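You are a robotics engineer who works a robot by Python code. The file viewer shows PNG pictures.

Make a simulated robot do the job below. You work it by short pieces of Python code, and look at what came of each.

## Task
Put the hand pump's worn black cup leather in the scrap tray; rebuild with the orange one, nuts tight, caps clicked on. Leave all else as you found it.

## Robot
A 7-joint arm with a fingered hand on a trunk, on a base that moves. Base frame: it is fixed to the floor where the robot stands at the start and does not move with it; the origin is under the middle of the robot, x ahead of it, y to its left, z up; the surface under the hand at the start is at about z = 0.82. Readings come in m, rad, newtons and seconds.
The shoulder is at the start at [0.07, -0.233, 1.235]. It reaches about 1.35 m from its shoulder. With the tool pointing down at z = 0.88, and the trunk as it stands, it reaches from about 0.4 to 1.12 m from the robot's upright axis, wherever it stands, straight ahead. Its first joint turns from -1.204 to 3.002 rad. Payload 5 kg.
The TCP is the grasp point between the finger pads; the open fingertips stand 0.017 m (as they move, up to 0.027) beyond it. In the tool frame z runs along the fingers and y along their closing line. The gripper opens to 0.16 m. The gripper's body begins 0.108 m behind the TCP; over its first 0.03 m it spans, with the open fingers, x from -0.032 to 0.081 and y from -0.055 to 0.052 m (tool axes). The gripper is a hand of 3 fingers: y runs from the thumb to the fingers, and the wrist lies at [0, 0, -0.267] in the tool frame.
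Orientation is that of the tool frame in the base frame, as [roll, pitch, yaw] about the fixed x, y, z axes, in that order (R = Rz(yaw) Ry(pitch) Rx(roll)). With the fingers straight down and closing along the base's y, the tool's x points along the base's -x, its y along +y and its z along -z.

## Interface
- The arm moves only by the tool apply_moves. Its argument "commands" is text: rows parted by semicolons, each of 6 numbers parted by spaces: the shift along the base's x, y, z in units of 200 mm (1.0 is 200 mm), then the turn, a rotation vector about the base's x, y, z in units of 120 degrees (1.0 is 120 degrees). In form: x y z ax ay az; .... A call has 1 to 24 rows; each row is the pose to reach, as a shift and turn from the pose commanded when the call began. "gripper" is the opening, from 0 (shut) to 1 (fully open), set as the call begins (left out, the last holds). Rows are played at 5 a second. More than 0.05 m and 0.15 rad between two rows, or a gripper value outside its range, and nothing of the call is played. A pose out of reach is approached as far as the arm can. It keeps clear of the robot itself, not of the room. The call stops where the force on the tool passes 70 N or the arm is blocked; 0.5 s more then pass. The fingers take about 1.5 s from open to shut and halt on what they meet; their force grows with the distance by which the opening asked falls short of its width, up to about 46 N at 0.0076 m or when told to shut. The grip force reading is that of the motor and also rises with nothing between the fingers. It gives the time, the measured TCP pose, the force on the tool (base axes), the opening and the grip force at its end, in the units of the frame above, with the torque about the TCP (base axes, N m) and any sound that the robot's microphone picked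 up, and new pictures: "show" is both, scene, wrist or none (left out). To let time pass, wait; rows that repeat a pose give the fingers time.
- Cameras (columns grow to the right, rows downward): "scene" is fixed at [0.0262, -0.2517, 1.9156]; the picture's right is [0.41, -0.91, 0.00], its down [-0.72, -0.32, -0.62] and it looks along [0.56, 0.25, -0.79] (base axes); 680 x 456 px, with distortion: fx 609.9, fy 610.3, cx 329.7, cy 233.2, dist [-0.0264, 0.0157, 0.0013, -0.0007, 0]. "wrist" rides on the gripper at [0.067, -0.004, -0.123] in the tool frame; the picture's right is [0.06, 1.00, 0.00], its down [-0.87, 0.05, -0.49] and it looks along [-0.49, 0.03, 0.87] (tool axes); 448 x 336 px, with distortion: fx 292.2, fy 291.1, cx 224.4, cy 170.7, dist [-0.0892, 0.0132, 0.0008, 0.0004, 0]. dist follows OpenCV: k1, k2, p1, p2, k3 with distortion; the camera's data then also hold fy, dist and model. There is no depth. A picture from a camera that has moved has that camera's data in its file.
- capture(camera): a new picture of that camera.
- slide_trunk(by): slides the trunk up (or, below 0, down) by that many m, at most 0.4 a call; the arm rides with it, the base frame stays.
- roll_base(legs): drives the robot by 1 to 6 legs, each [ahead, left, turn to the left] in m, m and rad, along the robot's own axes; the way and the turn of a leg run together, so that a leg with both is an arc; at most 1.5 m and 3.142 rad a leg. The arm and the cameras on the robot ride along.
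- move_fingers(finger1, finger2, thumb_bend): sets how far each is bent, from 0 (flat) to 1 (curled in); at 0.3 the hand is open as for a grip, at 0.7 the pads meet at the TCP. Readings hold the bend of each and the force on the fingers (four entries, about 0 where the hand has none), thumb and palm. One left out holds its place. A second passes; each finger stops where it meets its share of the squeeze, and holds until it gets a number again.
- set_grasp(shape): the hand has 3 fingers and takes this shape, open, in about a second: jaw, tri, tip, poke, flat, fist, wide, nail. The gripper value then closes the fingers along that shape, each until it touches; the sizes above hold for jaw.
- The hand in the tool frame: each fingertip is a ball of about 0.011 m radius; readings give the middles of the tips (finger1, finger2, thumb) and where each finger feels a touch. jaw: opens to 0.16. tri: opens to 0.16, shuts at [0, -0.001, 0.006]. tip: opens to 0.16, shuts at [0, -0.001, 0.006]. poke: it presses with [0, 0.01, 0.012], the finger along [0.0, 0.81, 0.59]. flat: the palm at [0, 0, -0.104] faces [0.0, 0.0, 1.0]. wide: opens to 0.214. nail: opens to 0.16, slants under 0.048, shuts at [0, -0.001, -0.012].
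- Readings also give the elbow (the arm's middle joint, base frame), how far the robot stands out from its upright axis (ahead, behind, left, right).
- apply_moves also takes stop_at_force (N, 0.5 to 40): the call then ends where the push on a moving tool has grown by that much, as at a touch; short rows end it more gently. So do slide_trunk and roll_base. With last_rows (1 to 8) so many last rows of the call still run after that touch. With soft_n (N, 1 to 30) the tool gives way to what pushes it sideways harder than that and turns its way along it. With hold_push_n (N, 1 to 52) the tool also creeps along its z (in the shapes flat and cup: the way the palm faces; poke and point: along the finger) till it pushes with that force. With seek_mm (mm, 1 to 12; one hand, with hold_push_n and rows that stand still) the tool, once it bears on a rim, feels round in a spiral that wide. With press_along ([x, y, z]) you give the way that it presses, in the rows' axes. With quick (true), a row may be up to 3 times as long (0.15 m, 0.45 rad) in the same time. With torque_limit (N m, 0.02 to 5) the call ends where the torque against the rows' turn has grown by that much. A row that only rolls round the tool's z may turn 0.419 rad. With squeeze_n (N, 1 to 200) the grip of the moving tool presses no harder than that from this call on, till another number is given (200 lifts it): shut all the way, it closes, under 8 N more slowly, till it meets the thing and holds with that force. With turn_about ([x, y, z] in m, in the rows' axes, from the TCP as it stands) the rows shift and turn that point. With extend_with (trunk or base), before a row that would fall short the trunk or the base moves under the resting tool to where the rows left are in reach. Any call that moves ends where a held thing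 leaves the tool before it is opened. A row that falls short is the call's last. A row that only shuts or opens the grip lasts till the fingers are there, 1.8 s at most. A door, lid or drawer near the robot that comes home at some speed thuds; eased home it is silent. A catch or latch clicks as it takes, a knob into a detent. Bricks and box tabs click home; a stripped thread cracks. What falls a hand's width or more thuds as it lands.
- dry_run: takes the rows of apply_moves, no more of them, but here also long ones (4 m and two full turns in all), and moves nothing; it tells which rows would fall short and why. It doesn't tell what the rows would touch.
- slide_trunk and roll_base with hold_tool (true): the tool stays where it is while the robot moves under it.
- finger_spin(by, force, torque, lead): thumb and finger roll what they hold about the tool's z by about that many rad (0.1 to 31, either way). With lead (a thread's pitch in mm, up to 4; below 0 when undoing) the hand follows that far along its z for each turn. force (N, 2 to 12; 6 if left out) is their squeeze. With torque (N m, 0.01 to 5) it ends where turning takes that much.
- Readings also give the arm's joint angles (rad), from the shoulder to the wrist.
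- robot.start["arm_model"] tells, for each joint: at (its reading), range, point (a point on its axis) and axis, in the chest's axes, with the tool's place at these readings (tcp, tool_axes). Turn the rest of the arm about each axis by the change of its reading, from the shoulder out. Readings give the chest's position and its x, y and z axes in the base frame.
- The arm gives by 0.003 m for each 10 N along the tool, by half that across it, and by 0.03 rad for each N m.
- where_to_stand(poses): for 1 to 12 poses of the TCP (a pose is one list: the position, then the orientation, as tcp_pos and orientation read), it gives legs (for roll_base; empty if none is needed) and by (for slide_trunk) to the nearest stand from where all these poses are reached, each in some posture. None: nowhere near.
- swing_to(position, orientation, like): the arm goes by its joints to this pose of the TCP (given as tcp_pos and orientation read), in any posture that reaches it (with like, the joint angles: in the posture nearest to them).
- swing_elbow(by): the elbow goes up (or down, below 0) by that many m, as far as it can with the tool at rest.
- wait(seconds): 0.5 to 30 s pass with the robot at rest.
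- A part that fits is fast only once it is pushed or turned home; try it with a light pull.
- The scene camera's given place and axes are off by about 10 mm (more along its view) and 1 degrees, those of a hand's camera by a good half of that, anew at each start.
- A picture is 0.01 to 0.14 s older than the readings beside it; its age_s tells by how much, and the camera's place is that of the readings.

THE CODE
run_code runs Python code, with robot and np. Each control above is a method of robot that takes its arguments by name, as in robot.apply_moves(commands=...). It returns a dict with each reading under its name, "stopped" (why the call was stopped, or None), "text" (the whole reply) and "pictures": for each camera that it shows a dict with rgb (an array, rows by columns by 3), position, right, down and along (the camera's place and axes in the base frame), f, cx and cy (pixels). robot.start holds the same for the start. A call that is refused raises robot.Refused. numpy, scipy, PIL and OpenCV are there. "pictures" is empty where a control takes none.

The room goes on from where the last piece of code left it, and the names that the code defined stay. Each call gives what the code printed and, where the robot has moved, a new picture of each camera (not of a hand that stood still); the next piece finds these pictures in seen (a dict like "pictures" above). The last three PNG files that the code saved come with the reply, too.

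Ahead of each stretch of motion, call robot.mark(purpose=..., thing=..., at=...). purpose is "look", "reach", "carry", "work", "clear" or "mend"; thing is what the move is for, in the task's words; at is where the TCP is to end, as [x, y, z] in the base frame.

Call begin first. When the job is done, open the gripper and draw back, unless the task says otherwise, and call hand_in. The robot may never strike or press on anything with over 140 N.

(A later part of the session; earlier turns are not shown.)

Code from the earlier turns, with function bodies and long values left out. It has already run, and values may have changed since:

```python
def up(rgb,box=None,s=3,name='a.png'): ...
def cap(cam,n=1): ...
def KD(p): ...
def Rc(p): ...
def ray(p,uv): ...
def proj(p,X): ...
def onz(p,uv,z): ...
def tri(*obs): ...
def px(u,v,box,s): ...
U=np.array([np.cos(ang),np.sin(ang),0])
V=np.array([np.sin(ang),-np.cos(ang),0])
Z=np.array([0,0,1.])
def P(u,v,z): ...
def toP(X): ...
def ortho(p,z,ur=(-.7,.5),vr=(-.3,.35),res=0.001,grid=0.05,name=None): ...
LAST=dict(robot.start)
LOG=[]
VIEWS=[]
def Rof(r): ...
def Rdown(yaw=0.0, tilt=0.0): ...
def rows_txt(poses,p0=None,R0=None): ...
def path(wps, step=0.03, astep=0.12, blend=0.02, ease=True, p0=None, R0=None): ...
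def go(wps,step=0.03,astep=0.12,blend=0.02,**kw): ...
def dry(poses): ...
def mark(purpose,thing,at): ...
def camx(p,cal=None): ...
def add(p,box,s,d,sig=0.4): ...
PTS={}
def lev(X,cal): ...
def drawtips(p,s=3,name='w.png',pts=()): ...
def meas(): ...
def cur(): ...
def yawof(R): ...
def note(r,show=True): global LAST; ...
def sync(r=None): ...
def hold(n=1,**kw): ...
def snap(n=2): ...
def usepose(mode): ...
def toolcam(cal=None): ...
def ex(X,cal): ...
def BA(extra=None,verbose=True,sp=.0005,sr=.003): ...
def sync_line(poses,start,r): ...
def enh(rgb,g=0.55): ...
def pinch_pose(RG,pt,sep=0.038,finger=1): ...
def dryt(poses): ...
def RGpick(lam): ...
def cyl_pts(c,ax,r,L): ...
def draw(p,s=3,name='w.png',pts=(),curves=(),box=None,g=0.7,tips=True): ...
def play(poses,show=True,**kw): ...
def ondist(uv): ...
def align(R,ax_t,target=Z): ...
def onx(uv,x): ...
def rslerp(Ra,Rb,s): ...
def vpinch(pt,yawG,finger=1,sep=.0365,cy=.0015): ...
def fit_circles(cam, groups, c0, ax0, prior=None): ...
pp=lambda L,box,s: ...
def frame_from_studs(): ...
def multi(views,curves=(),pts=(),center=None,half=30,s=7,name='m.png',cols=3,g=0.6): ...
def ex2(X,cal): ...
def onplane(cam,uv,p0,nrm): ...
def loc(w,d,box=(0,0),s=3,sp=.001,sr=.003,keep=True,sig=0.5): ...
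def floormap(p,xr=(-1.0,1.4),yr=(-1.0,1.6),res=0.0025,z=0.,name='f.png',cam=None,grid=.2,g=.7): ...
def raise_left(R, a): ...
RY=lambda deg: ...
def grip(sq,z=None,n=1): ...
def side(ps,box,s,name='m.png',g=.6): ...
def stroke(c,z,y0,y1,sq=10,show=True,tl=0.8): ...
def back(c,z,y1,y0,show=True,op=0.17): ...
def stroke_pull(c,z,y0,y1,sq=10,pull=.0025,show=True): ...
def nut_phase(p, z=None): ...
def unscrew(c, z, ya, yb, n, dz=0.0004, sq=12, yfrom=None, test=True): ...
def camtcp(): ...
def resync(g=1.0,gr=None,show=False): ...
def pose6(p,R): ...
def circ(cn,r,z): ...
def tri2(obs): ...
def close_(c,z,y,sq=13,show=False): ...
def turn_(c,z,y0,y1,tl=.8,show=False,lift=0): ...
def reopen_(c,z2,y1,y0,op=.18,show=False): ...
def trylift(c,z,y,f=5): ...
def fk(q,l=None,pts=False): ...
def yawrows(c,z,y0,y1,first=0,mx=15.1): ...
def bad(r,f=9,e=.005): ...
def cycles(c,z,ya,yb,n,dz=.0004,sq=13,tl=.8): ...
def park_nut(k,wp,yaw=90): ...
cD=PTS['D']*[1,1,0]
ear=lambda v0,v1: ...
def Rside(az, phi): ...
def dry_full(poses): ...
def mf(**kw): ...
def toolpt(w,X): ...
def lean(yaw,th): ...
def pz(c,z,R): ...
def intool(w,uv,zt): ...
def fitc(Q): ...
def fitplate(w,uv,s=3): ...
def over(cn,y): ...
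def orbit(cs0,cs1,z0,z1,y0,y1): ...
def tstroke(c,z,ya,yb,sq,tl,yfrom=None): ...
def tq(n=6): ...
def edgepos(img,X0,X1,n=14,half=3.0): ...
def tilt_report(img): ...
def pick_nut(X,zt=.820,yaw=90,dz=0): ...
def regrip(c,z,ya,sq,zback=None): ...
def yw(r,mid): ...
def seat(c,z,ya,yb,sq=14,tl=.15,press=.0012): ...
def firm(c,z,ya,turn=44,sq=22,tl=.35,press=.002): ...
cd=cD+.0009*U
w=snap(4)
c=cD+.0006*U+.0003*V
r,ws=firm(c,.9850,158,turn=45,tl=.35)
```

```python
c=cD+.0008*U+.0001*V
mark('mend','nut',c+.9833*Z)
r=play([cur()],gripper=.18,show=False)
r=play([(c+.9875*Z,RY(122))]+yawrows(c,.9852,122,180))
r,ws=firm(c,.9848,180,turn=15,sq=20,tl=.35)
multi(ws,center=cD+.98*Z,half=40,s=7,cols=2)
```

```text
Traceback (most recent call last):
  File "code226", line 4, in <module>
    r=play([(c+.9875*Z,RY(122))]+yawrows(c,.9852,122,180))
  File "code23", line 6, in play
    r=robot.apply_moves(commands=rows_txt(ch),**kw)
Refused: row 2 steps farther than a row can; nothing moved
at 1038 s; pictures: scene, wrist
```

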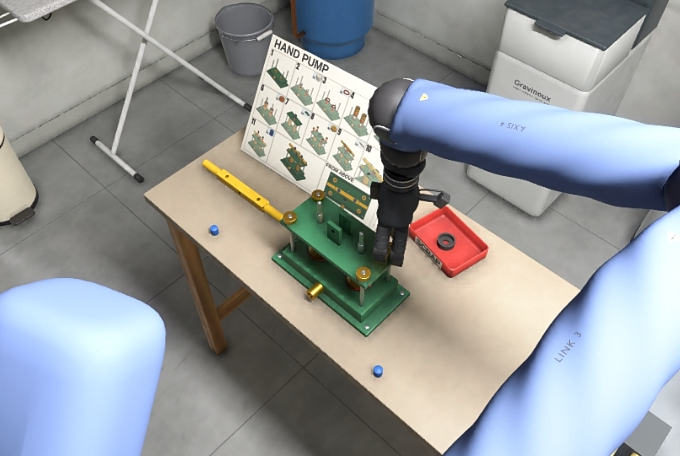

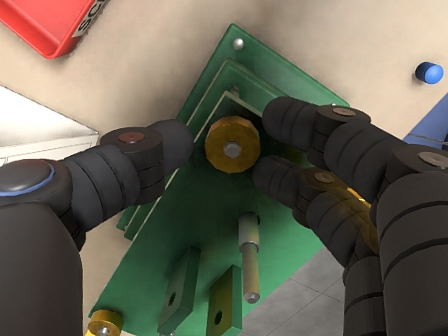

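```python
ps=[(c+(.9875-.0023*min(1,i/5))*Z,RY(y)) for i,y in enumerate(np.linspace(124,180,8))]
r=play(ps)
r,ws=firm(c,.9848,180,turn=15,sq=20,tl=.35)
multi(ws,center=cD+.98*Z,half=40,s=7,cols=2)
```

```text
t=1040.0 P [-93.8  45.3 984.9] cmd [-94.9  46.8 985.2] yaw 179.6 dR [ 0.003 -0.004 -0.007] F [-0.  -1.9  1.2] T [ 0.    0.04 -0.01] op 0.0284 ff 0.0 [0.0, 0.1, 0.0, 0.1, 0.1, 0.0] | stop: None
    ["joints allow a turn about the tool's z of: [4.363, -1.745]"]
t=1042.3 P [-95.3  45.9 984.2] cmd [-94.9  46.8 982.8] yaw 179.6 dR [ 0.006 -0.001 -0.008] F [2.3 0.4 0.4] T [-0.03  0.04  0.03] op 0.0082 ff 20.1 [8.8, 8.9, 0.0, 0.1, 16.2, 0.0] | stop: None
    ['touch: [[0.0125, 0.0052, 0.0064], [-0.0115, 0.0063, 0.0057], [0.0004, -0.0144, 0.0046]]', "joints allow a turn about the tool's z of: [4.363, -1.745]"]
   cam-tcp [-95.2  46.6 985.4]
t=1043.4 P [-95.   46.8 984.6] cmd [-94.9  46.8 982.8] yaw 164.8 dR [ 0.    -0.005 -0.004] F [1.1 2.9 1.1] T [-0.08  0.08  0.07] op 0.01 ff 19.8 [12.8, 10.3, 0.0, 0.0, 18.4, 0.0] | stop: None
    ['touch: [[0.0126, 0.006, 0.0057], [-0.0121, 0.0079, 0.0054], [0.0007, -0.0128, 0.0052]]', "joints allow a turn about the tool's z of: [4.014, -2.094]"]
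yaw 164.8 [[15.0, 7.0, 6.0], [-14.0, 11.0, 6.0], [-0.0, -18.0, 3.0]]
   cam-tcp [-94.2  47.3 984.9]
(187, 104) (187, 106)
at 1044 s; pictures: scene, wrist, m.png
```

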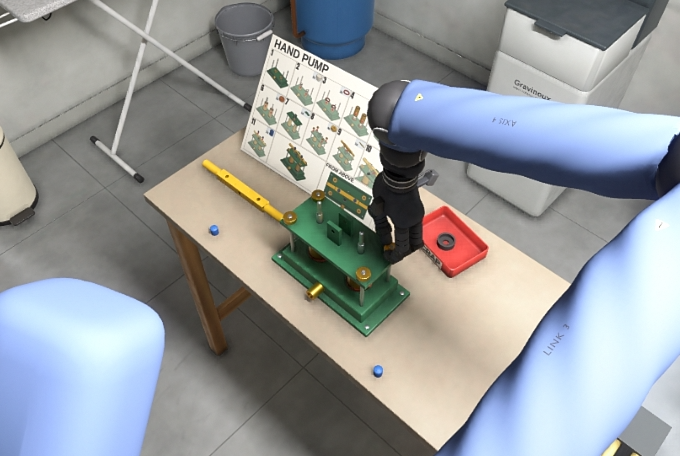

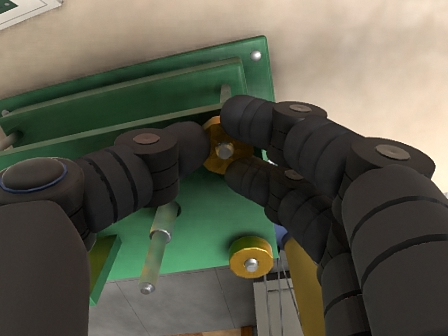

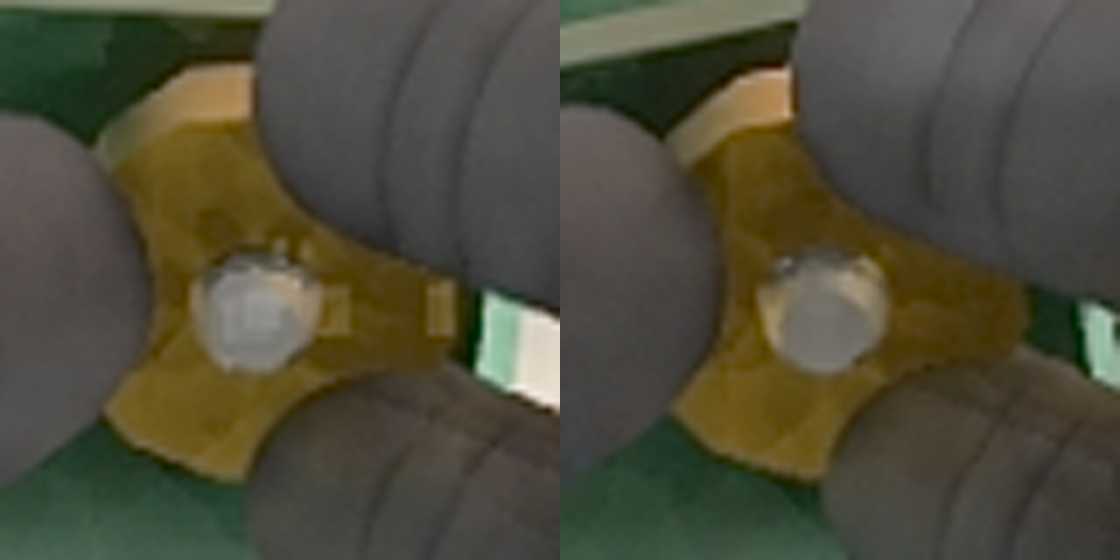

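```python
mark('work','nut',c+.9826*Z)
r=mf(finger1=.70,finger2=.70,thumb_bend=.68)
ws.append(snap(2))
r=play([(c+.9824*Z,RY(y)) for y in (160,155,150)],torque_limit=.35)
print('yaw %.1f'%yw(r,150),(np.array(r['fingertips'])*1000).round(0).tolist())
ws.append(snap(2))
multi(ws[-2:],center=cD+.98*Z,half=40,s=7,cols=2)
```

```text
t=1044.9 P [-92.9  48.1 985.8] cmd [-94.9  46.8 982.8] yaw 164.7 dR [ 0.001  0.003 -0.005] F [ 5.2  3.3 43.9] T [-0.1   1.22  0.16] op 0.0169 ff 0.0 [0.0, 0.1, 0.0, 0.1, 0.0, 0.0] | stop: None
    ['mean force: [2.07, 2.85, 11.46]']
    bend [0.7, 0.67, 0.66] tips [[15.1, 10.9, 6.6], [-14.7, 15.3, 7.9], [0.0, -16.9, 2.9]]
   cam-tcp [-93.4  47.8 988.5]
t=1046.4 P [-94.5  52.4 987. ] cmd [-94.9  46.8 982.4] yaw 149.2 dR [ 0.    -0.001 -0.014] F [-3.8 16.3 29.4] T [-0.48  0.   -0.38] op 0.0169 ff 0.0 [0.0, 0.0, 0.0, 0.1, 0.1, 0.0] | stop: None
    ["joints allow a turn about the tool's z of: [3.84, -2.269]"]
yaw 149.2 [[15.0, 11.0, 6.0], [-15.0, 20.0, 9.0], [0.0, -18.0, 8.0]]
   cam-tcp [-94.5  52.5 988.7]
(192, 106) (193, 112)
at 1047 s; pictures: scene, wrist, m.png
```

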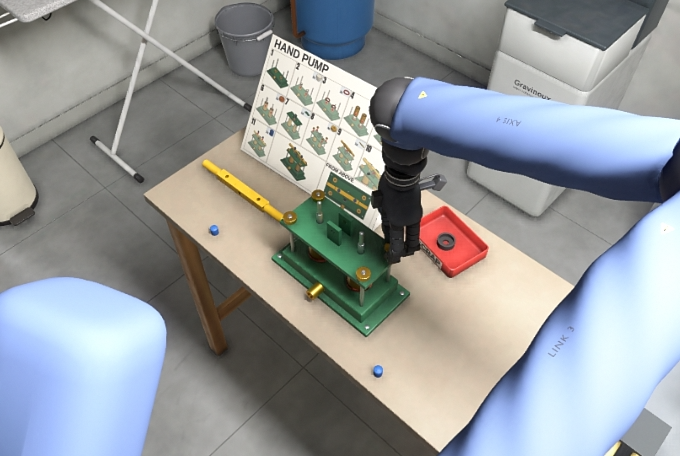

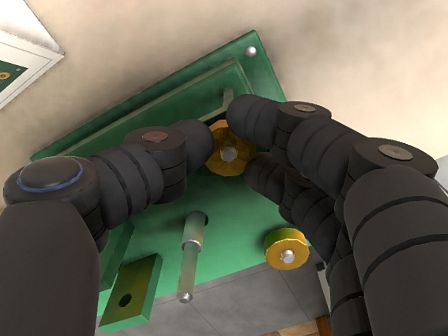

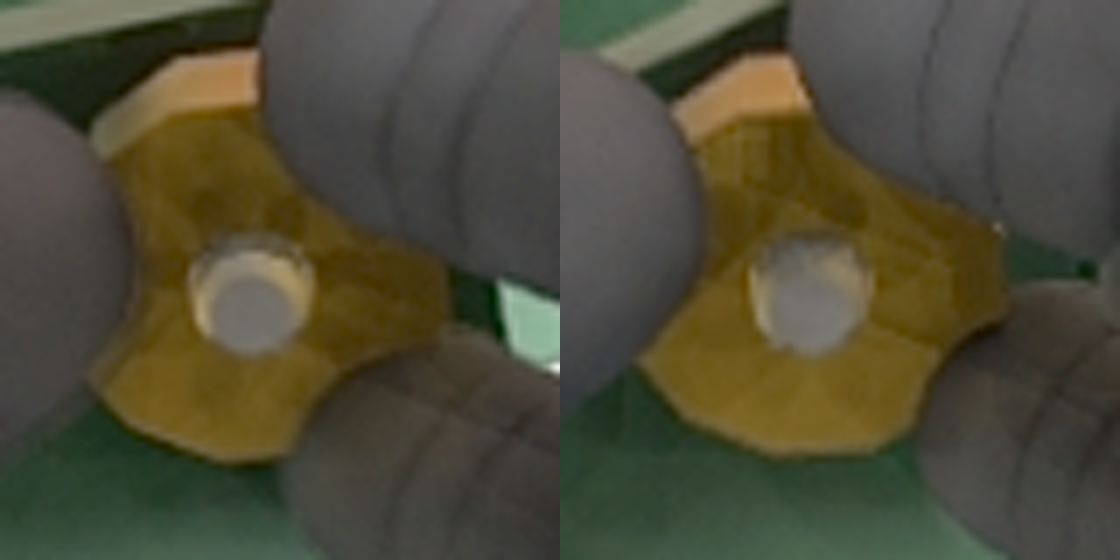

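```python
mark('mend','nut',c+.989*Z)
r=play([(c+.001*V+.987*Z,RY(150)),(c+.989*Z,RY(150)),(c+.989*Z,RY(150))],gripper=.18)
w=snap(4); w['tcp'],w['R']=w['cmd']
draw(w,6,'w.png',[PTS['D']],[circ(cD,.014,.981)],(160,80,320,210))
tilt_report(cap('scene',12))
# undoing history
prev=None
for l in LOG:
    if 150<l['t']<500 and l['finger_force']>5:
        p=toP(np.array(l['tcp_pos']))*1000
        print('%.0f'%l['t'],p.round(0),'%.0f'%yawof(Rof(l)),'Fz %.1f'%l['force'][2],'Tz',l['ft_torque'][2],l['opening'],'%.0f'%l['finger_force'],(np.array(l['fingertips'])[:,1]*1000).round(0).tolist(),(l['stopped'] or '')[:40])
```

```text
[-94.9  46.8 989. ] yaw 149.6 dR [ 0.001 -0.004 -0.007] F [ 0.7 -0.6  0.7] T [-0.03  0.01  0.01] op 0.0288 ff 0.0 [0.0, 0.1, 0.0, 0.0, 0.0, 0.0] | stop: None
    ["joints allow a turn about the tool's z of: [3.84, -2.269]"]
   cam-tcp [-93.8  48.5 988.5]
left edge near A: 0.95 px vs start, 0.32 vs placed
left edge near B: 0.84 px vs start, 0.24 vs placed
right edge near C: 0.84 px vs start, 0.83 vs placed
front edge near A: 0.79 px vs start, 0.69 vs placed
ear top: -0.33 px vs start, -0.33 vs placed
153 [101. -32. 986.] 66 Fz -0.4 Tz -0.01 0.0166 5 [18.0, 17.0, -23.0] 
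154 [102. -34. 984.] -174 Fz 0.7 Tz -0.04 0.0172 10 [16.0, 16.0, -22.0] 
168 [102. -34. 987.] -170 Fz 0.6 Tz -0.04 0.0156 12 [16.0, 16.0, -22.0] 
174 [102. -33. 987.] -170 Fz 0.5 Tz -0.01 0.0178 12 [14.0, 16.0, -22.0] 
179 [102. -34. 989.] -171 Fz 0.5 Tz 0.0 0.0172 8 [16.0, 14.0, -22.0] 
184 [103. -36. 986.] -171 Fz 2.2 Tz -0.16 0.0159 12 [20.0, 14.0, -21.0] 
191 [102. -36. 987.] -171 Fz 0.4 Tz -0.26 0.0163 12 [19.0, 8.0, -22.0] 
197 [101. -38. 989.] -170 Fz -3.4 Tz -0.26 0.0155 12 [18.0, 9.0, -21.0] 
203 [100. -33. 987.] 66 Fz 0.4 Tz 0.0 0.0152 14 [17.0, 16.0, -21.0] 
204 [101. -34. 988.] 86 Fz -0.3 Tz 0.02 0.0154 14 [16.0, 15.0, -21.0] 
204 [101. -34. 988.] 127 Fz 0.2 Tz -0.03 0.0154 14 [16.0, 15.0, -21.0] 
206 [102. -35. 988.] -173 Fz 0.0 Tz -0.03 0.0155 14 [16.0, 15.0, -21.0] 
207 [102. -34. 993.] -174 Fz -1.7 Tz 0.01 0.0155 14 [16.0, 15.0, -21.0] 
208 [ 101.  -34. 1008.] -174 Fz -0.1 Tz -0.01 0.0155 14 [16.0, 15.0, -21.0] 
212 [341.  25. 868.] 90 Fz -1.0 Tz 0.01 0.0149 14 [16.0, 16.0, -20.0] 
213 [342.  25. 858.] 90 Fz -0.3 Tz 0.02 0.0148 14 [16.0, 16.0, -20.0] stopped in row 5: the force on the tool 
222 [101.  47. 985.] -19 Fz -0.2 Tz -0.02 0.0162 14 [14.0, 14.0, -23.0] 
224 [101.  47. 986.] 101 Fz 1.1 Tz -0.02 0.0159 20 [14.0, 15.0, -22.0] 
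229 [102.  48. 984.] -20 Fz 0.6 Tz -0.02 0.0188 13 [15.0, 16.0, -23.0] 
231 [102.  46. 985.] 100 Fz -0.5 Tz 0.0 0.0184 13 [15.0, 16.0, -23.0] 
236 [101.  46. 985.] -20 Fz -0.2 Tz 0.01 0.0164 9 [16.0, 16.0, -25.0] 
238 [102.  46. 986.] 101 Fz 0.2 Tz -0.02 0.0164 9 [15.0, 14.0, -21.0] 
242 [101.  47. 985.] -20 Fz -0.3 Tz -0.04 0.0164 9 [14.0, 15.0, -24.0] 
244 [102.  46. 986.] 100 Fz 0.6 Tz 0.0 0.0163 9 [15.0, 15.0, -23.0] 
248 [100.  47. 988.] -20 Fz -0.7 Tz 0.01 0.019 10 [17.0, 17.0, -24.0] 
250 [102.  47. 987.] 100 Fz 0.7 Tz -0.04 0.0172 12 [16.0, 14.0, -24.0] 
254 [101.  46. 988.] -19 Fz 0.5 Tz 0.01 0.0183 11 [16.0, 16.0, -24.0] 
256 [102.  47. 986.] 101 Fz 1.0 Tz -0.03 0.0172 11 [15.0, 15.0, -22.0] 
261 [102.  46. 986.] -20 Fz 0.1 Tz -0.04 0.0179 13 [15.0, 16.0, -24.0] 
262 [102.  46. 987.] 101 Fz 0.3 Tz -0.08 0.0169 13 [15.0, 16.0, -23.0] 
264 [101.  47. 987.] 100 Fz -0.4 Tz -0.05 0.0168 13 [15.0, 16.0, -23.0] stopped in row 3: the force on the tool 
268 [102.  47. 987.] -20 Fz 0.2 Tz 0.01 0.0158 13 [14.0, 14.0, -22.0] 
270 [101.  46. 988.] 100 Fz 0.8 Tz -0.07 0.015 13 [14.0, 14.0, -22.0] 
274 [101.  47. 988.] -20 Fz 0.3 Tz 0.0 0.0205 8 [17.0, 16.0, -22.0] 
276 [102.  46. 988.] 101 Fz 0.7 Tz -0.04 0.019 13 [16.0, 15.0, -21.0] 
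277 [101.  47. 990.] 101 Fz 0.5 Tz -0.05 0.0188 13 [15.0, 15.0, -21.0] stopped in row 3: the force on the tool 
282 [102.  46. 987.] -20 Fz 0.3 Tz -0.03 0.0178 12 [18.0, 18.0, -22.0] 
283 [100.  47. 986.] 101 Fz 0.2 Tz 0.0 0.0175 13 [17.0, 18.0, -22.0] 
288 [101.  46. 987.] -20 Fz -0.4 Tz 0.01 0.0187 9 [18.0, 17.0, -23.0] 
289 [101.  46. 988.] 101 Fz 0.1 Tz 0.0 0.0176 13 [15.0, 16.0, -22.0] 
290 [101.  47. 994.] 100 Fz -0.6 Tz -0.02 0.0176 13 [15.0, 16.0, -22.0] 
293 [228. -51. 846.] 91 Fz -0.3 Tz 0.01 0.0179 13 [15.0, 16.0, -22.0] 
295 [228. -51. 839.] 91 Fz 0.6 Tz -0.05 0.0181 13 [15.0, 16.0, -22.0] stopped in row 5: the force on the tool 
305 [-96. -34. 983.] -5 Fz -0.1 Tz -0.05 0.0183 13 [18.0, 17.0, -21.0] 
307 [-113.  -38.  982.] 78 Fz 1.9 Tz 0.03 0.0148 18 [4.0, 20.0, -13.0] stopped in row 5: the held thing left th
315 [-94. -34. 987.] -5 Fz -0.9 Tz 0.01 0.0176 11 [17.0, 15.0, -23.0] 
317 [-94. -34. 986.] 115 Fz 1.4 Tz -0.04 0.017 16 [15.0, 15.0, -22.0] 
322 [-95. -34. 987.] -5 Fz 0.2 Tz -0.01 0.0178 8 [16.0, 15.0, -24.0] 
324 [-95. -34. 987.] 115 Fz -0.2 Tz -0.03 0.0177 13 [15.0, 14.0, -23.0] 
330 [-93. -33. 987.] -5 Fz 0.3 Tz 0.0 0.0202 8 [16.0, 16.0, -24.0] 
332 [-93. -35. 986.] 116 Fz 0.5 Tz -0.01 0.0187 12 [16.0, 15.0, -24.0] 
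337 [-94. -34. 987.] -5 Fz -0.2 Tz -0.01 0.019 9 [16.0, 15.0, -22.0] 
340 [-93. -35. 986.] 116 Fz 0.2 Tz -0.02 0.0175 14 [16.0, 15.0, -22.0] 
344 [-95. -35. 988.] -5 Fz 0.4 Tz -0.03 0.0174 13 [17.0, 18.0, -22.0] 
347 [-94. -34. 988.] 115 Fz 1.8 Tz -0.03 0.0175 13 [17.0, 17.0, -22.0] 
352 [-95. -33. 988.] -5 Fz -0.6 Tz 0.01 0.0164 9 [18.0, 16.0, -23.0] 
354 [-94. -34. 987.] 116 Fz 0.1 Tz -0.03 0.0154 13 [16.0, 14.0, -22.0] 
359 [-94. -33. 986.] -5 Fz -0.1 Tz -0.03 0.0175 10 [16.0, 15.0, -22.0] 
361 [-94. -34. 986.] 115 Fz -1.0 Tz -0.05 0.0168 14 [16.0, 15.0, -22.0] 
366 [-94. -34. 987.] -5 Fz -0.5 Tz -0.01 0.02 8 [16.0, 16.0, -26.0] 
368 [-93. -34. 988.] 115 Fz 0.8 Tz 0.03 0.019 13 [16.0, 16.0, -23.0] 
373 [-96. -33. 988.] -5 Fz 0.0 Tz 0.02 0.0187 7 [19.0, 15.0, -25.0] 
375 [-95. -33. 988.] 116 Fz 2.2 Tz 0.01 0.015 13 [16.0, 15.0, -22.0] 
380 [-95. -33. 988.] -5 Fz -0.2 Tz -0.01 0.018 6 [17.0, 17.0, -24.0] 
382 [-94. -35. 987.] 115 Fz 0.1 Tz 0.01 0.0179 12 [17.0, 15.0, -22.0] 
383 [-96. -34. 993.] 115 Fz -0.8 Tz 0.0 0.0176 13 [15.0, 15.0, -22.0] 
387 [-350.  -59.  846.] 90 Fz 0.1 Tz -0.01 0.0176 9 [15.0, 15.0, -22.0] 
388 [-349.  -59.  839.] 90 Fz -1.4 Tz -0.02 0.0171 9 [16.0, 15.0, -22.0] stopped in row 5: the force on the tool 
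394 [-98.  47. 988.] 80 Fz 1.5 Tz 0.02 0.0169 12 [15.0, 18.0, -19.0] 
397 [-95.  47. 992.] -160 Fz 12.4 Tz -0.03 0.0132 5 [14.0, 16.0, -14.0] 
404 [-96.  46. 986.] 80 Fz 0.8 Tz 0.03 0.0181 11 [16.0, 18.0, -23.0] 
406 [-93.  47. 987.] -159 Fz 2.8 Tz -0.01 0.0176 15 [14.0, 16.0, -23.0] 
412 [-97.  46. 987.] 80 Fz 0.5 Tz -0.05 0.0159 13 [16.0, 19.0, -24.0] 
414 [-94.  47. 987.] -160 Fz -0.2 Tz -0.02 0.0155 13 [13.0, 16.0, -23.0] 
420 [-97.  47. 985.] 80 Fz 0.7 Tz 0.0 0.0176 9 [16.0, 19.0, -22.0] 
422 [-94.  46. 987.] -160 Fz -0.2 Tz -0.03 0.0168 13 [14.0, 18.0, -22.0] 
422 [-94.  46. 987.] -160 Fz -0.2 Tz -0.03 0.0168 13 [14.0, 18.0, -22.0] 
428 [-96.  47. 987.] 80 Fz 0.1 Tz 0.02 0.0169 13 [16.0, 18.0, -20.0] 
430 [-93.  46. 987.] -160 Fz -0.2 Tz -0.03 0.015 13 [15.0, 17.0, -20.0] 
436 [-95.  48. 986.] 80 Fz 0.7 Tz -0.06 0.0181 11 [17.0, 17.0, -21.0] 
438 [-94.  47. 987.] -160 Fz 0.9 Tz -0.04 0.0161 13 [14.0, 16.0, -22.0] 
444 [-96.  47. 986.] 80 Fz 0.1 Tz 0.01 0.0199 7 [18.0, 19.0, -23.0] 
446 [-94.  47. 987.] -160 Fz 0.4 Tz -0.04 0.0178 13 [16.0, 16.0, -23.0] 
452 [-96.  48. 987.] 80 Fz -0.7 Tz -0.02 0.0151 10 [16.0, 17.0, -21.0] 
454 [-93.  46. 988.] -160 Fz -0.1 Tz -0.01 0.0149 13 [15.0, 16.0, -21.0] 
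460 [-95.  48. 986.] 80 Fz 1.2 Tz -0.03 0.0178 13 [17.0, 18.0, -22.0] 
462 [-94.  46. 988.] -160 Fz 0.8 Tz -0.04 0.0173 13 [16.0, 17.0, -22.0] 
468 [-94.  47. 988.] 80 Fz -0.3 Tz 0.02 0.0202 8 [18.0, 20.0, -23.0] 
470 [-94.  48. 988.] -160 Fz 0.2 Tz 0.0 0.0186 13 [16.0, 16.0, -23.0] 
471 [-95.  45. 992.] -160 Fz -2.2 Tz -0.01 0.0185 13 [16.0, 16.0, -23.0] 
475 [-297.  -61.  848.] 90 Fz 0.4 Tz -0.01 0.0182 13 [16.0, 16.0, -22.0] 
477 [-296.  -60.  838.] 90 Fz 1.8 Tz 0.04 0.0187 13 [16.0, 17.0, -22.0] stopped in row 6: the force on the tool 
485 [  3.   7. 993.] 90 Fz 0.2 Tz 0.04 0.0352 42 [28.0, 28.0, -30.0] 
485 [  2.   7. 993.] 90 Fz -0.6 Tz -0.01 0.0349 42 [28.0, 28.0, -29.0] 
487 [   2.    7. 1022.] 90 Fz -7.7 Tz 0.03 0.0349 42 [28.0, 28.0, -29.0] 
492 [-347.  225.  893.] 90 Fz -7.5 Tz 0.02 0.0349 42 [28.0, 28.0, -29.0] 
494 [-346.  224.  885.] 90 Fz -7.7 Tz 0.03 0.0354 42 [28.0, 28.0, -29.0] 
495 [-346.  226.  860.] 90 Fz -7.9 Tz -0.01 0.0354 42 [28.0, 28.0, -29.0] 
497 [-345.  224.  858.] 90 Fz -6.3 Tz 0.03 0.0354 42 [28.0, 27.0, -29.0] stopped in row 5: the force on the tool 
497 [-345.  224.  858.] 90 Fz -3.1 Tz -0.02 0.0354 42 [28.0, 27.0, -29.0]
at 1048 s; pictures: scene, wrist, w.png
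```

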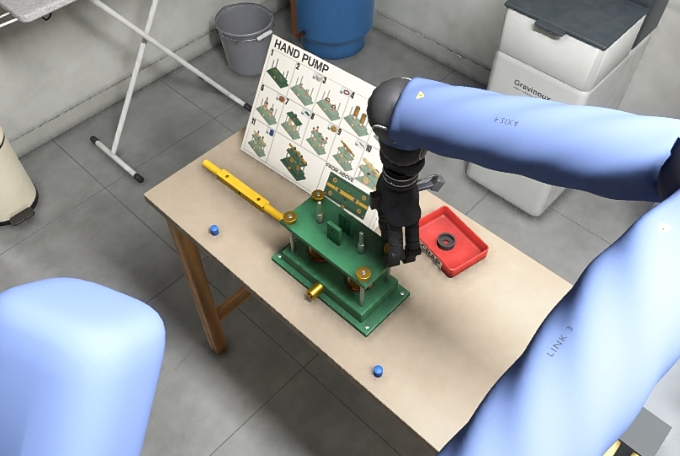

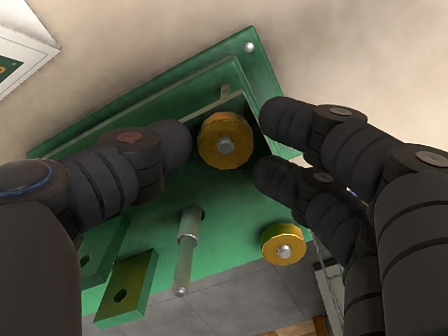

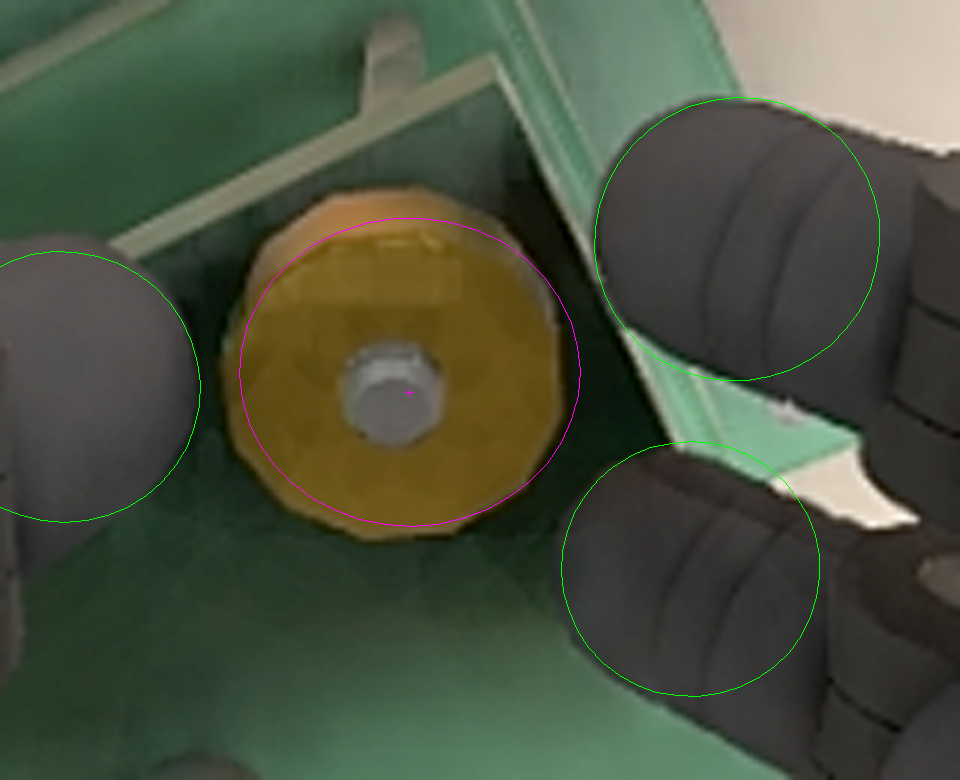

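```python
print([(l['t'],[x for x in l['text'].split('\n') if 'sound' in x or 'heard' in x or 'crack' in x or 'click' in x]) for l in LOG if any(k in l['text'] for k in ('sound','heard','crack','click'))])
c=P(-.0931,.0455,0)
r=play([(c+z*Z,RY(y)) for z,y in ((.988,156),(.9865,163),(.9852,170),(.9850,170))])
w=snap(4); w['tcp'],w['R']=w['cmd']
draw(w,6,'w.png',[PTS['D']],[],(160,80,320,210),tips=False)
```

```text
[(10.9, ['heard: pop']), (53.4, ['heard: pop']), (73.8, ['heard: thud'])]
t=1048.5 P [-92.5  45.4 984.7] cmd [-93.1  45.5 985. ] yaw 169.7 dR [ 0.005 -0.005 -0.005] F [ 0.3 -0.   3.2] T [-0.06  0.12 -0.01] op 0.0287 ff 0.1 [0.0, 0.0, 0.0, 0.0, 0.1, 0.0] | stop: None
    ["joints allow a turn about the tool's z of: [4.189, -1.92]"]
   cam-tcp [-92.2  45.7 985.4]
at 1048 s; pictures: scene, wrist, w.png
```

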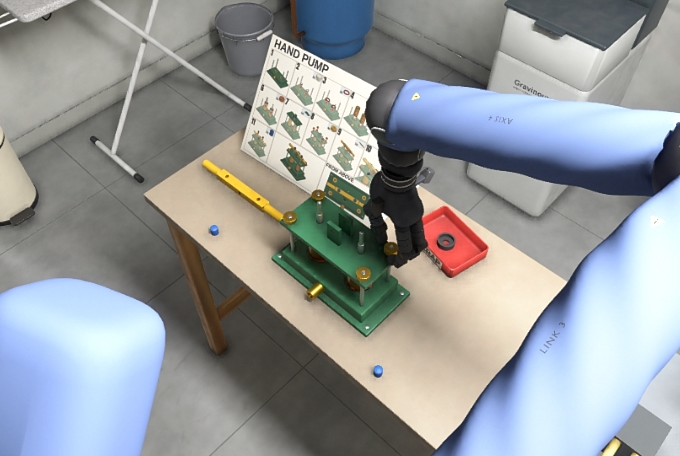

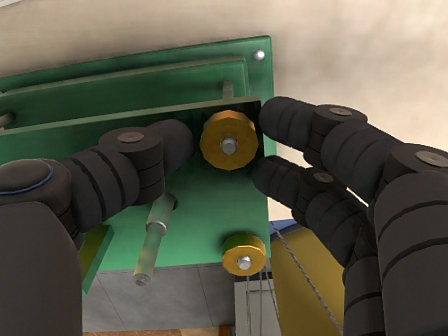

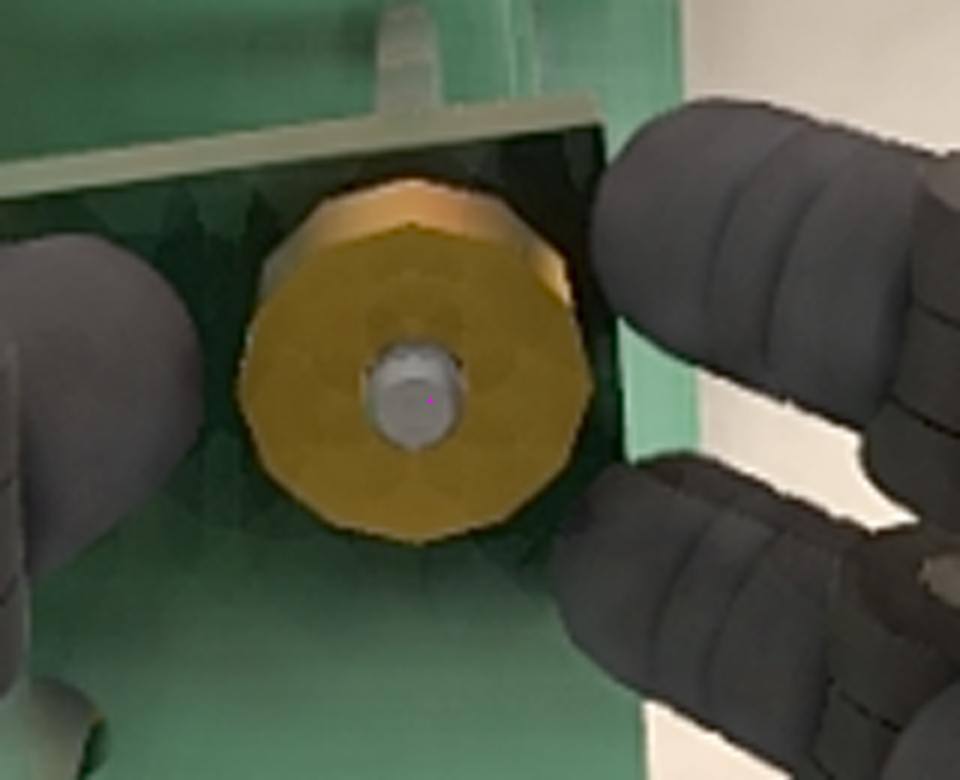

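```python
mark('work','nut',c+.9833*Z)
r=close_(c,.9850,170,15)
r=play([(c+.9832*Z,RY(170))],gripper=0.0,squeeze_n=21)
ws=[snap(2)]
NT=np.array([.001,.001,0]); cn=c+RY(170).apply(NT)
r=play([(over(cn,y)+.9830*Z,RY(y)) for y in (165,160,155,150,146)],torque_limit=.35)
print('yaw %.1f'%yw(r,150),(np.array(r['fingertips'])*1000).round(0).tolist())
ws.append(snap(2))
multi(ws[-2:],center=cD+.98*Z,half=40,s=7,cols=2)
```

```text
t=1050.4 P [-92.  46. 984.] cmd [-93.1  45.5 983.2] yaw 169.5 dR [ 0.004 -0.004 -0.008] F [1.  1.6 0.8] T [-0.03 -0.05  0.01] op 0.0073 ff 20.6 [8.8, 7.7, 0.0, 0.0, 14.7, 0.0] | stop: None
    ['touch: [[0.0125, 0.008, 0.0056], [-0.0124, 0.0088, 0.006], [0.001, -0.0104, 0.0048]]', "joints allow a turn about the tool's z of: [4.189, -1.92]"]
   cam-tcp [-92.3  46.4 985.8]
t=1051.9 P [-93.9  47.8 984.3] cmd [-92.9  46.  983. ] yaw 145.9 dR [-0.002  0.001 -0.002] F [-2.2  3.9  3.4] T [ 0.13 -0.2   0.05] op 0.0086 ff 20.9 [15.3, 10.2, 0.0, 0.0, 15.9, 0.1] | stop: None
    ['touch: [[0.0124, 0.0074, 0.0065], [-0.012, 0.0097, 0.006], [0.0011, -0.0107, 0.0051]]', "joints allow a turn about the tool's z of: [3.84, -2.269]"]
yaw 145.9 [[15.0, 9.0, 6.0], [-15.0, 14.0, 7.0], [0.0, -17.0, 3.0]]
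   cam-tcp [-93.1  47.7 986. ]
(193, 104) (190, 106)
at 1052 s; pictures: scene, wrist, m.png
```

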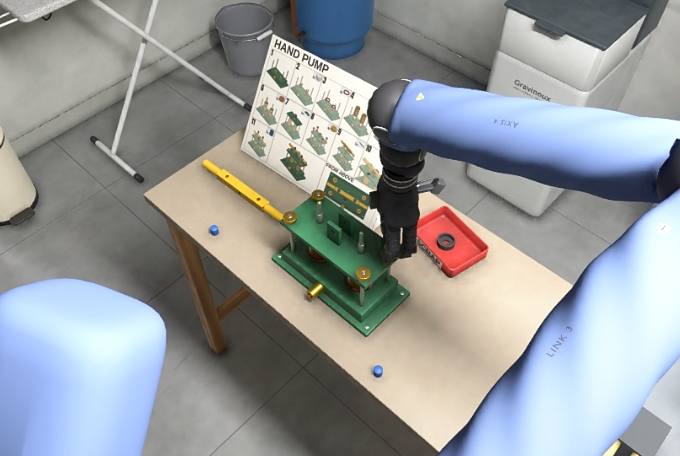

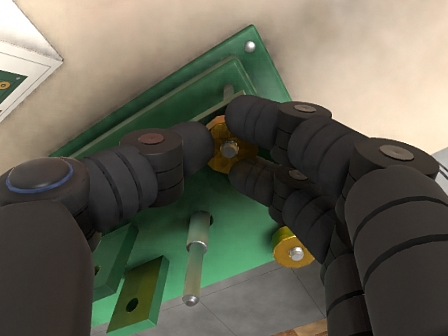

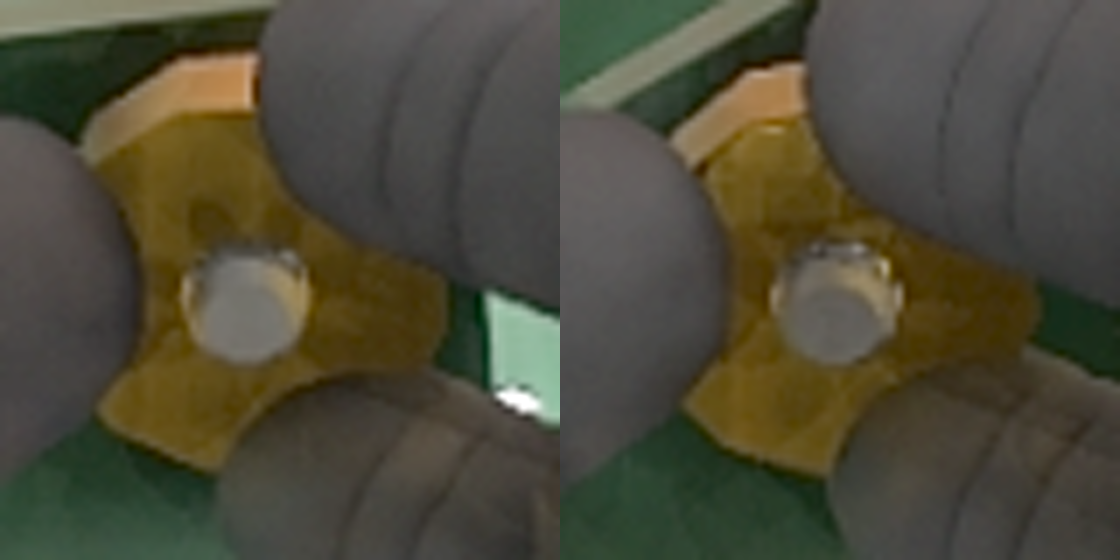

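```python
cn=cn+np.array(LAST['force'])*[1,1,0]*.00015
NT=np.array([.0016,.001,0])
for y1 in (128,110,95,80):
    y0=yw(LAST,140); n=int(np.ceil((y0-y1)/6.1))
    r=play([(over(cn,y)+.9830*Z,RY(y)) for y in np.linspace(y0,y1,n+1)[1:]],torque_limit=.28)
    tp=np.array(r['fingertips'])*1000; print('yaw %.1f'%yw(r,150),tp.round(0).tolist())
    ws.append(snap(2))
    if bad(r,12) or r['ft_torque'][2]>.24 or tp[0,1]<5: break
multi(ws[1:],center=cD+.98*Z,half=40,s=5,cols=3)
```

```text
t=1053.1 P [-92.5  48.7 984.1] cmd [-92.7  46.7 983. ] yaw 127.7 dR [ 0.007 -0.003 -0.006] F [-0.8  2.8  1.4] T [-0.05 -0.06  0.08] op 0.0075 ff 21.0 [28.8, 22.6, 0.0, 0.0, 20.1, 0.1] | stop: None
    ['touch: [[0.0118, 0.01, 0.0052], [-0.0106, 0.0078, 0.0057], [0.001, -0.0104, 0.0045]]', "joints allow a turn about the tool's z of: [3.491, -2.618]"]
yaw 127.7 [[15.0, 11.0, 6.0], [-16.0, 7.0, 5.0], [1.0, -16.0, 3.0]]
   cam-tcp [-92.5  49.4 985. ]
t=1054.1 P [-95.5  49.4 986.8] cmd [-92.7  47.3 983. ] yaw 109.7 dR [ 0.009 -0.01  -0.005] F [-9.3  9.3 13.9] T [-0.06 -0.25  0.14] op 0.0071 ff 21.1 [46.4, 20.2, 0.0, 0.1, 21.4, 0.0] | stop: None
    ['touch: [[0.0102, 0.0053, 0.0103], [-0.0117, 0.0118, 0.0066], [-0.001, -0.0101, 0.0067]]', "joints allow a turn about the tool's z of: [3.142, -2.967]"]
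yaw 109.7 [[15.0, 2.0, 2.0], [-16.0, 14.0, 7.0], [0.0, -15.0, 2.0]]
   cam-tcp [-94.8  51.  988.2]
(190, 106) (193, 104) (191, 105)
at 1054 s; pictures: scene, wrist, m.png
```

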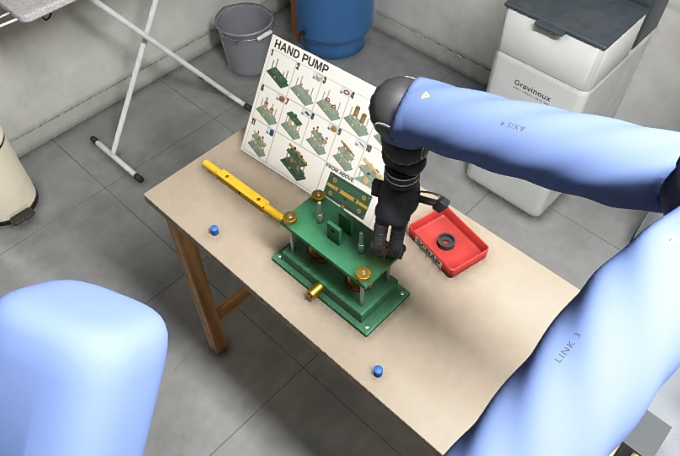

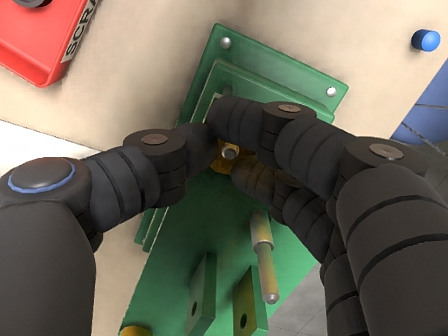

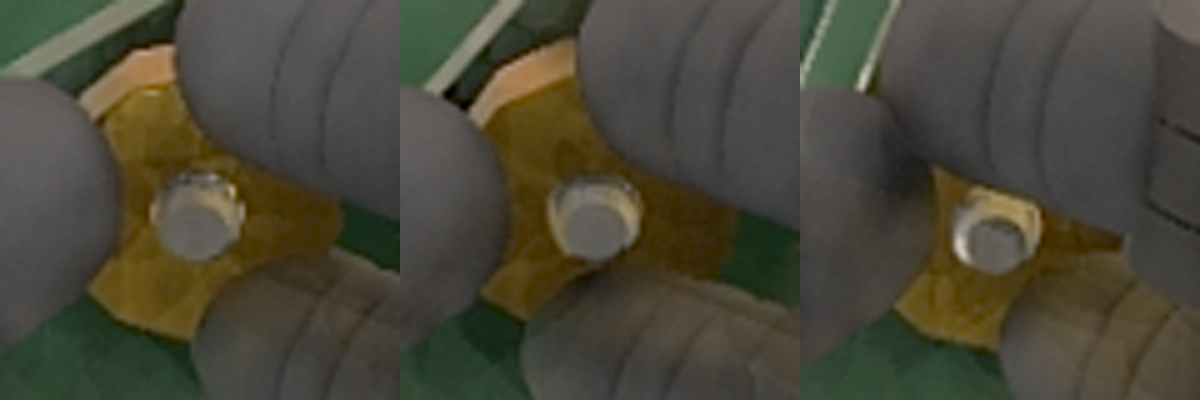

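```python
mark('mend','nut',c+.989*Z)
c=P(-.0942,.0468,0)
r=play([(P(-.0948,.0482,.9868),RY(112))]*2,gripper=.18)
r=play([(c+.9875*Z,RY(y)) for y in np.linspace(118,190,10)])
w=snap(8); w['tcp'],w['R']=w['cmd']
draw(w,6,'w.png',[PTS['D']],[],(160,80,320,300),tips=False)
for i,v in enumerate(VIEWS):
    p=toP(v['cmd'][0])*1000 if 'cmd' in v else None
    print(i,None if p is None else p.round(0),'%.0f'%yawof(v['R']),'thumb y %.0f'%(v['tips'][2][1]*1000),end=' | ')
```

```text
[-99.   50.2 984.6] cmd [-94.8  48.2 986.8] yaw 111.2 dR [ 0.007 -0.009 -0.014] F [-8.2  1.9  1.1] T [ 0.04  0.12 -0.04] op 0.0258 ff 0.0 [0.1, 0.0, 0.0, 0.0, 0.1, 0.0] | stop: None
    ["joints allow a turn about the tool's z of: [3.142, -2.967]"]
t=1057.6 P [-94.5  47.3 986.1] cmd [-94.2  46.8 987.5] yaw -170.4 dR [ 0.003 -0.006 -0.006] F [ 0.2 -0.2  0. ] T [-0.04 -0.03  0.02] op 0.0286 ff 0.1 [0.0, 0.0, 0.1, 0.0, 0.0, 0.0] | stop: None
    ["joints allow a turn about the tool's z of: [4.538, -1.571]"]
   cam-tcp [-95.3  47.4 986.3]
0 [  33.  -62. 1159.] 20 thumb y -92 | 1 [  55.   -5. 1088.] -0 thumb y -35 | 2 [  55.    4. 1040.] 0 thumb y -30 | 3 [  54.    6. 1030.] -0 thumb y -30 | 4 [  54.    6. 1030.] 0 thumb y -12 | 5 [  54.    5. 1042.] -0 thumb y -28 | 6 [  93.    3. 1070.] 69 thumb y -28 | 7 [  83.    5. 1026.] 74 thumb y -28 | 8 [281. -99. 869.] -18 thumb y -11 | 9 [276. -96. 884.] -18 thumb y -11 | 10 [ -52.   13. 1052.] -0 thumb y -26 | 11 [ -46.    9. 1054.] 66 thumb y -27 | 12 [-205. -100.  880.] 65 thumb y -25 | 13 [  -1.  -31. 1028.] 24 thumb y -26 | 14 [  -2.  -31. 1007.] 24 thumb y -26 | 15 [  30. -226. 1100.] 150 thumb y -92 | 16 [ -36. -234. 1100.] -95 thumb y -92 | 17 [ -42.    7. 1042.] 90 thumb y -33 | 18 [ 101.  -34. 1012.] 66 thumb y -30 | 19 [101. -34. 980.] 66 thumb y -30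 | 20 [101. -33. 988.] 66 thumb y -28 | 21 [ 101.  -33. 1008.] -174 thumb y -21 | 22 [340.  26. 868.] 90 thumb y -20 | 23 [340.  26. 858.] 90 thumb y -20 | 24 [340.  26. 858.] 90 thumb y -29 | 25 [ 101.   47. 1012.] -20 thumb y -29 | 26 [101.  48. 985.] -19 thumb y -23 | 27 [101.  48. 985.] 101 thumb y -22 | 28 [101.  47. 987.] 101 thumb y -22 | 29 [101.  47. 987.] 101 thumb y -23 | 30 [101.  47. 987.] 100 thumb y -23 | 31 [101.  47. 988.] 101 thumb y -21 | 32 [101.  47. 990.] 101 thumb y -21 | 33 [101.  47. 988.] 101 thumb y -22 | 34 [101.  47. 994.] 100 thumb y -22 | 35 [228. -50. 839.] 91 thumb y -22 | 36 [228. -50. 839.] 90 thumb y -32 | 37 [ -95.  -34. 1012.] -5 thumb y -28 | 38 [-113.  -38.  982.] 78 thumb y -13 | 39 [-96. -34. 987.] -5 thumb y -28 | 40 [-95. -34. 987.] -5 thumb y -23 | 41 [-95. -34. 987.] 115 thumb y -22 | 42 [-95. -34. 989.] 115 thumb y -22 | 43 [-95. -34. 995.] 115 thumb y -22 | 44 [-350.  -60.  839.] 90 thumb y -22 | 45 [-350.  -60.  840.] 90 thumb y -27 | 46 [ -96.   47. 1012.] 80 thumb y -27 | 47 [-96.  47. 987.] 80 thumb y -19 | 48 [-96.  47. 987.] -160 thumb y -14 | 49 [-96.  47. 986.] 80 thumb y -28 | 50 [-96.  47. 986.] 80 thumb y -23 | 51 [-96.  47. 986.] -159 thumb y -23 | 52 [-96.  47. 987.] -160 thumb y -22 | 53 [-96.  47. 987.] -160 thumb y -22 | 54 [-95.  47. 988.] -160 thumb y -23 | 55 [-95.  47. 994.] -160 thumb y -23 | 56 [-295.  -60.  838.] 90 thumb y -22 | 57 [-295.  -60.  839.] 90 thumb y -28 | 58 [   3.    7. 1045.] 90 thumb y -41 | 59 [  3.   7. 994.] 90 thumb y -29 | 60 [   3.    7. 1021.] 90 thumb y -29 | 61 [-345.  225.  885.] 90 thumb y -29 | 62 [-345.  225.  858.] 90 thumb y -29 | 63 [-345.  225.  856.] 90 thumb y -29 | 64 [-345.  225.  856.] 90 thumb y -41 | 65 [  58.   12. 1058.] 90 thumb y -28 | 66 [ 58.  12. 982.] 90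 thumb y -12 | 67 [ 58.  12. 982.] 90 thumb y -11 | 68 [ 58.  14. 996.] 90 thumb y -11 | 69 [ 58.  14. 997.] 90 thumb y -11 | 70 [ 66.   7. 980.] 90 thumb y -20 | 71 [ 66.   7. 980.] 90 thumb y -15 | 72 [  66.    7. 1000.] 90 thumb y -15 | 73 [  66.    7. 1043.] 90 thumb y -15 | 74 [-313.   75.  955.] 90 thumb y -15 | 75 [-313.   75.  914.] 90 thumb y -15 | 76 [-314.   75.  913.] 90 thumb y -22 | 77 [-318.   79.  866.] 79 thumb y -42 | 78 [-318.   79.  845.] 79 thumb y -42 | 79 [-318.   79.  845.] 79 thumb y -26 | 80 [-318.   79.  866.] 79 thumb y -26 | 81 [-105.  230.  854.] 79 thumb y -24 | 82 [-220.   22.  866.] 90 thumb y -39 | 83 [-220.   23.  838.] 90 thumb y -36 | 84 [-220.   23.  840.] 90 thumb y -31 | 85 [-221.   25.  839.] 90 thumb y -33 | 86 [-221.   25.  839.] 90 thumb y -30 | 87 [-221.   25.  838.] 90 thumb y -30 | 88 [-221.   25.  856.] 90 thumb y -30 | 89 [-319.   76.  986.] 90 thumb y -30 | 90 [-318.   75.  947.] 90 thumb y -28 | 91 [-318.   76.  933.] 90 thumb y -28 | 92 [-318.   76.  858.] 90 thumb y -28 | 93 [-318.   76.  858.] 90 thumb y -39 | 94 [-314.   76.  912.] 90 thumb y -24 | 95 [-313.   76.  912.] 90 thumb y -15 | 96 [-313.   76.  927.] 90 thumb y -13 | 97 [  66.    7. 1062.] 90 thumb y -13 | 98 [  65.    7. 1025.] 90 thumb y -13 | 99 [ 65.   7. 978.] 90 thumb y -13 | 100 [ 65.   7. 978.] 90 thumb y -23 | 101 [-345.  225.  908.] 90 thumb y -42 | 102 [-344.  226.  858.] 90 thumb y -29 | 103 [   3.    7. 1074.] 90 thumb y -29 | 104 [   3.    7. 1034.] 91 thumb y -29 | 105 [  3.   7. 994.] 91 thumb y -29 | 106 [  3.   7. 992.] 91 thumb y -40 | 107 [-294.  -60.  864.] 90 thumb y -28 | 108 [-295.  -61.  840.] 90 thumb y -21 | 109 [-295.  -61.  858.] 90 thumb y -20 | 110 [ -94.   46. 1008.] -160 thumb y -20 | 111 [-92.  46. 988.] -160 thumb y -20 |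 112 [-96.  49. 986.] 80 thumb y -20 | 113 [-95.  46. 986.] 80 thumb y -22 | 114 [-95.  47. 986.] -160 thumb y -22 | 115 [-95.  47. 986.] 80 thumb y -22 | 116 [-95.  47. 986.] -160 thumb y -22 | 117 [-95.  47. 986.] 80 thumb y -20 | 118 [-95.  47. 986.] -160 thumb y -23 | 119 [-95.  47. 986.] 80 thumb y -13 | 120 [-95.  47. 985.] 118 thumb y -22 | 121 [-95.  47. 985.] 118 thumb y -22 | 122 [-95.  47. 985.] 113 thumb y -22 | 123 [-95.  47. 985.] 108 thumb y -22 | 124 [-95.  47. 985.] 103 thumb y -22 | 125 [-95.  47. 985.] 98 thumb y -22 | 126 [-95.  47. 985.] 80 thumb y -22 | 127 [-95.  47. 985.] -160 thumb y -22 | 128 [-95.  47. 985.] 80 thumb y -21 | 129 [-95.  47. 986.] -160 thumb y -21 | 130 [-349.  -59.  864.] 90 thumb y -28 | 131 [-349.  -59.  857.] 90 thumb y -20 | 132 [ -94.  -32. 1008.] 115 thumb y -20 | 133 [-92. -32. 988.] 115 thumb y -20 | 134 [-96. -33. 987.] -5 thumb y -20 | 135 [-94. -33. 986.] -5 thumb y -22 | 136 [-94. -34. 985.] -5 thumb y -22 | 137 [228. -50. 864.] 90 thumb y -27 | 138 [228. -48. 857.] 90 thumb y -20 | 139 [ 102.   49. 1008.] 100 thumb y -20 | 140 [ 101.   51. 1002.] 100 thumb y -20 | 141 [101.  49. 988.] 100 thumb y -20 | 142 [100.  46. 986.] -20 thumb y -20 | 143 [102.  47. 986.] -20 thumb y -22 | 144 [102.  47. 985.] -20 thumb y -23 | 145 [102.  47. 985.] 100 thumb y -23 | 146 [102.  47. 985.] -20 thumb y -14 | 147 [102.  47. 983.] 100 thumb y -26 | 148 [102.  47. 983.] 100 thumb y -26 | 149 [102.  47. 983.] 100 thumb y -20 | 150 [100.  43. 989.] -0 thumb y -11 | 151 [102.  47. 985.] 100 thumb y -20 | 152 [100.  47. 985.] 100 thumb y -20 | 153 [102.  47. 983.] 89 thumb y -20 | 154 [102.  48. 982.] 54 thumb y -17 | 155 [101.  47. 982.] 40 thumb y -17 | 156 [343.  26. 885.] 90 thumb y -29 | 157 [341.  25. 876.] 90 thumb y -19 | 158 [ 104.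  -34. 1008.] -174 thumb y -19 | 159 [ 104.  -33. 1001.] -174 thumb y -19 | 160 [104. -33. 988.] -174 thumb y -19 | 161 [101. -32. 986.] 66 thumb y -19 | 162 [102. -34. 985.] 66 thumb y -22 | 163 [100. -34. 984.] 67 thumb y -20 | 164 [101. -34. 983.] 135 thumb y -19 | 165 [101. -34. 983.] 91 thumb y -17 | 166 [-95. -34. 998.] 75 thumb y -27 | 167 [-95. -33. 983.] 75 thumb y -19 | 168 [-95. -33. 983.] 31 thumb y -16 | 169 [-95. -33. 983.] -5 thumb y -16 | 170 [-95. -33. 983.] 65 thumb y -17 | 171 [-95. -33. 983.] 21 thumb y -17 | 172 [-95. -33. 983.] 8 thumb y -17 | 173 [-96. -33. 983.] -8 thumb y -17 | 174 [-95.  47. 998.] 158 thumb y -28 | 175 [-95.  47. 983.] 158 thumb y -22 | 176 [-95.  47. 983.] 113 thumb y -19 | 177 [-95.  50. 986.] 108 thumb y -13 | 178 [-95.  47. 983.] 158 thumb y -19 | 179 [-95.  51. 989.] 118 thumb y -9 | 180 [-95.  47. 983.] 180 thumb y -19 | 181 [-95.  47. 983.] 165 thumb y -18 | 182 [-95.  47. 983.] 165 thumb y -17 | 183 [-95.  47. 982.] 149 thumb y -18 | 184 [-95.  47. 989.] 150 thumb y -27 | 185 [-93.  45. 985.] 170 thumb y -25 | 186 [-93.  45. 983.] 170 thumb y -17 | 187 [-93.  46. 983.] 146 thumb y -17 | 188 [-93.  47. 983.] 128 thumb y -16 | 189 [-93.  47. 983.] 110 thumb y -15 | 190 [-94.  47. 988.] -170 thumb y -28 |
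at 1058 s; pictures: scene, wrist, w.png
```

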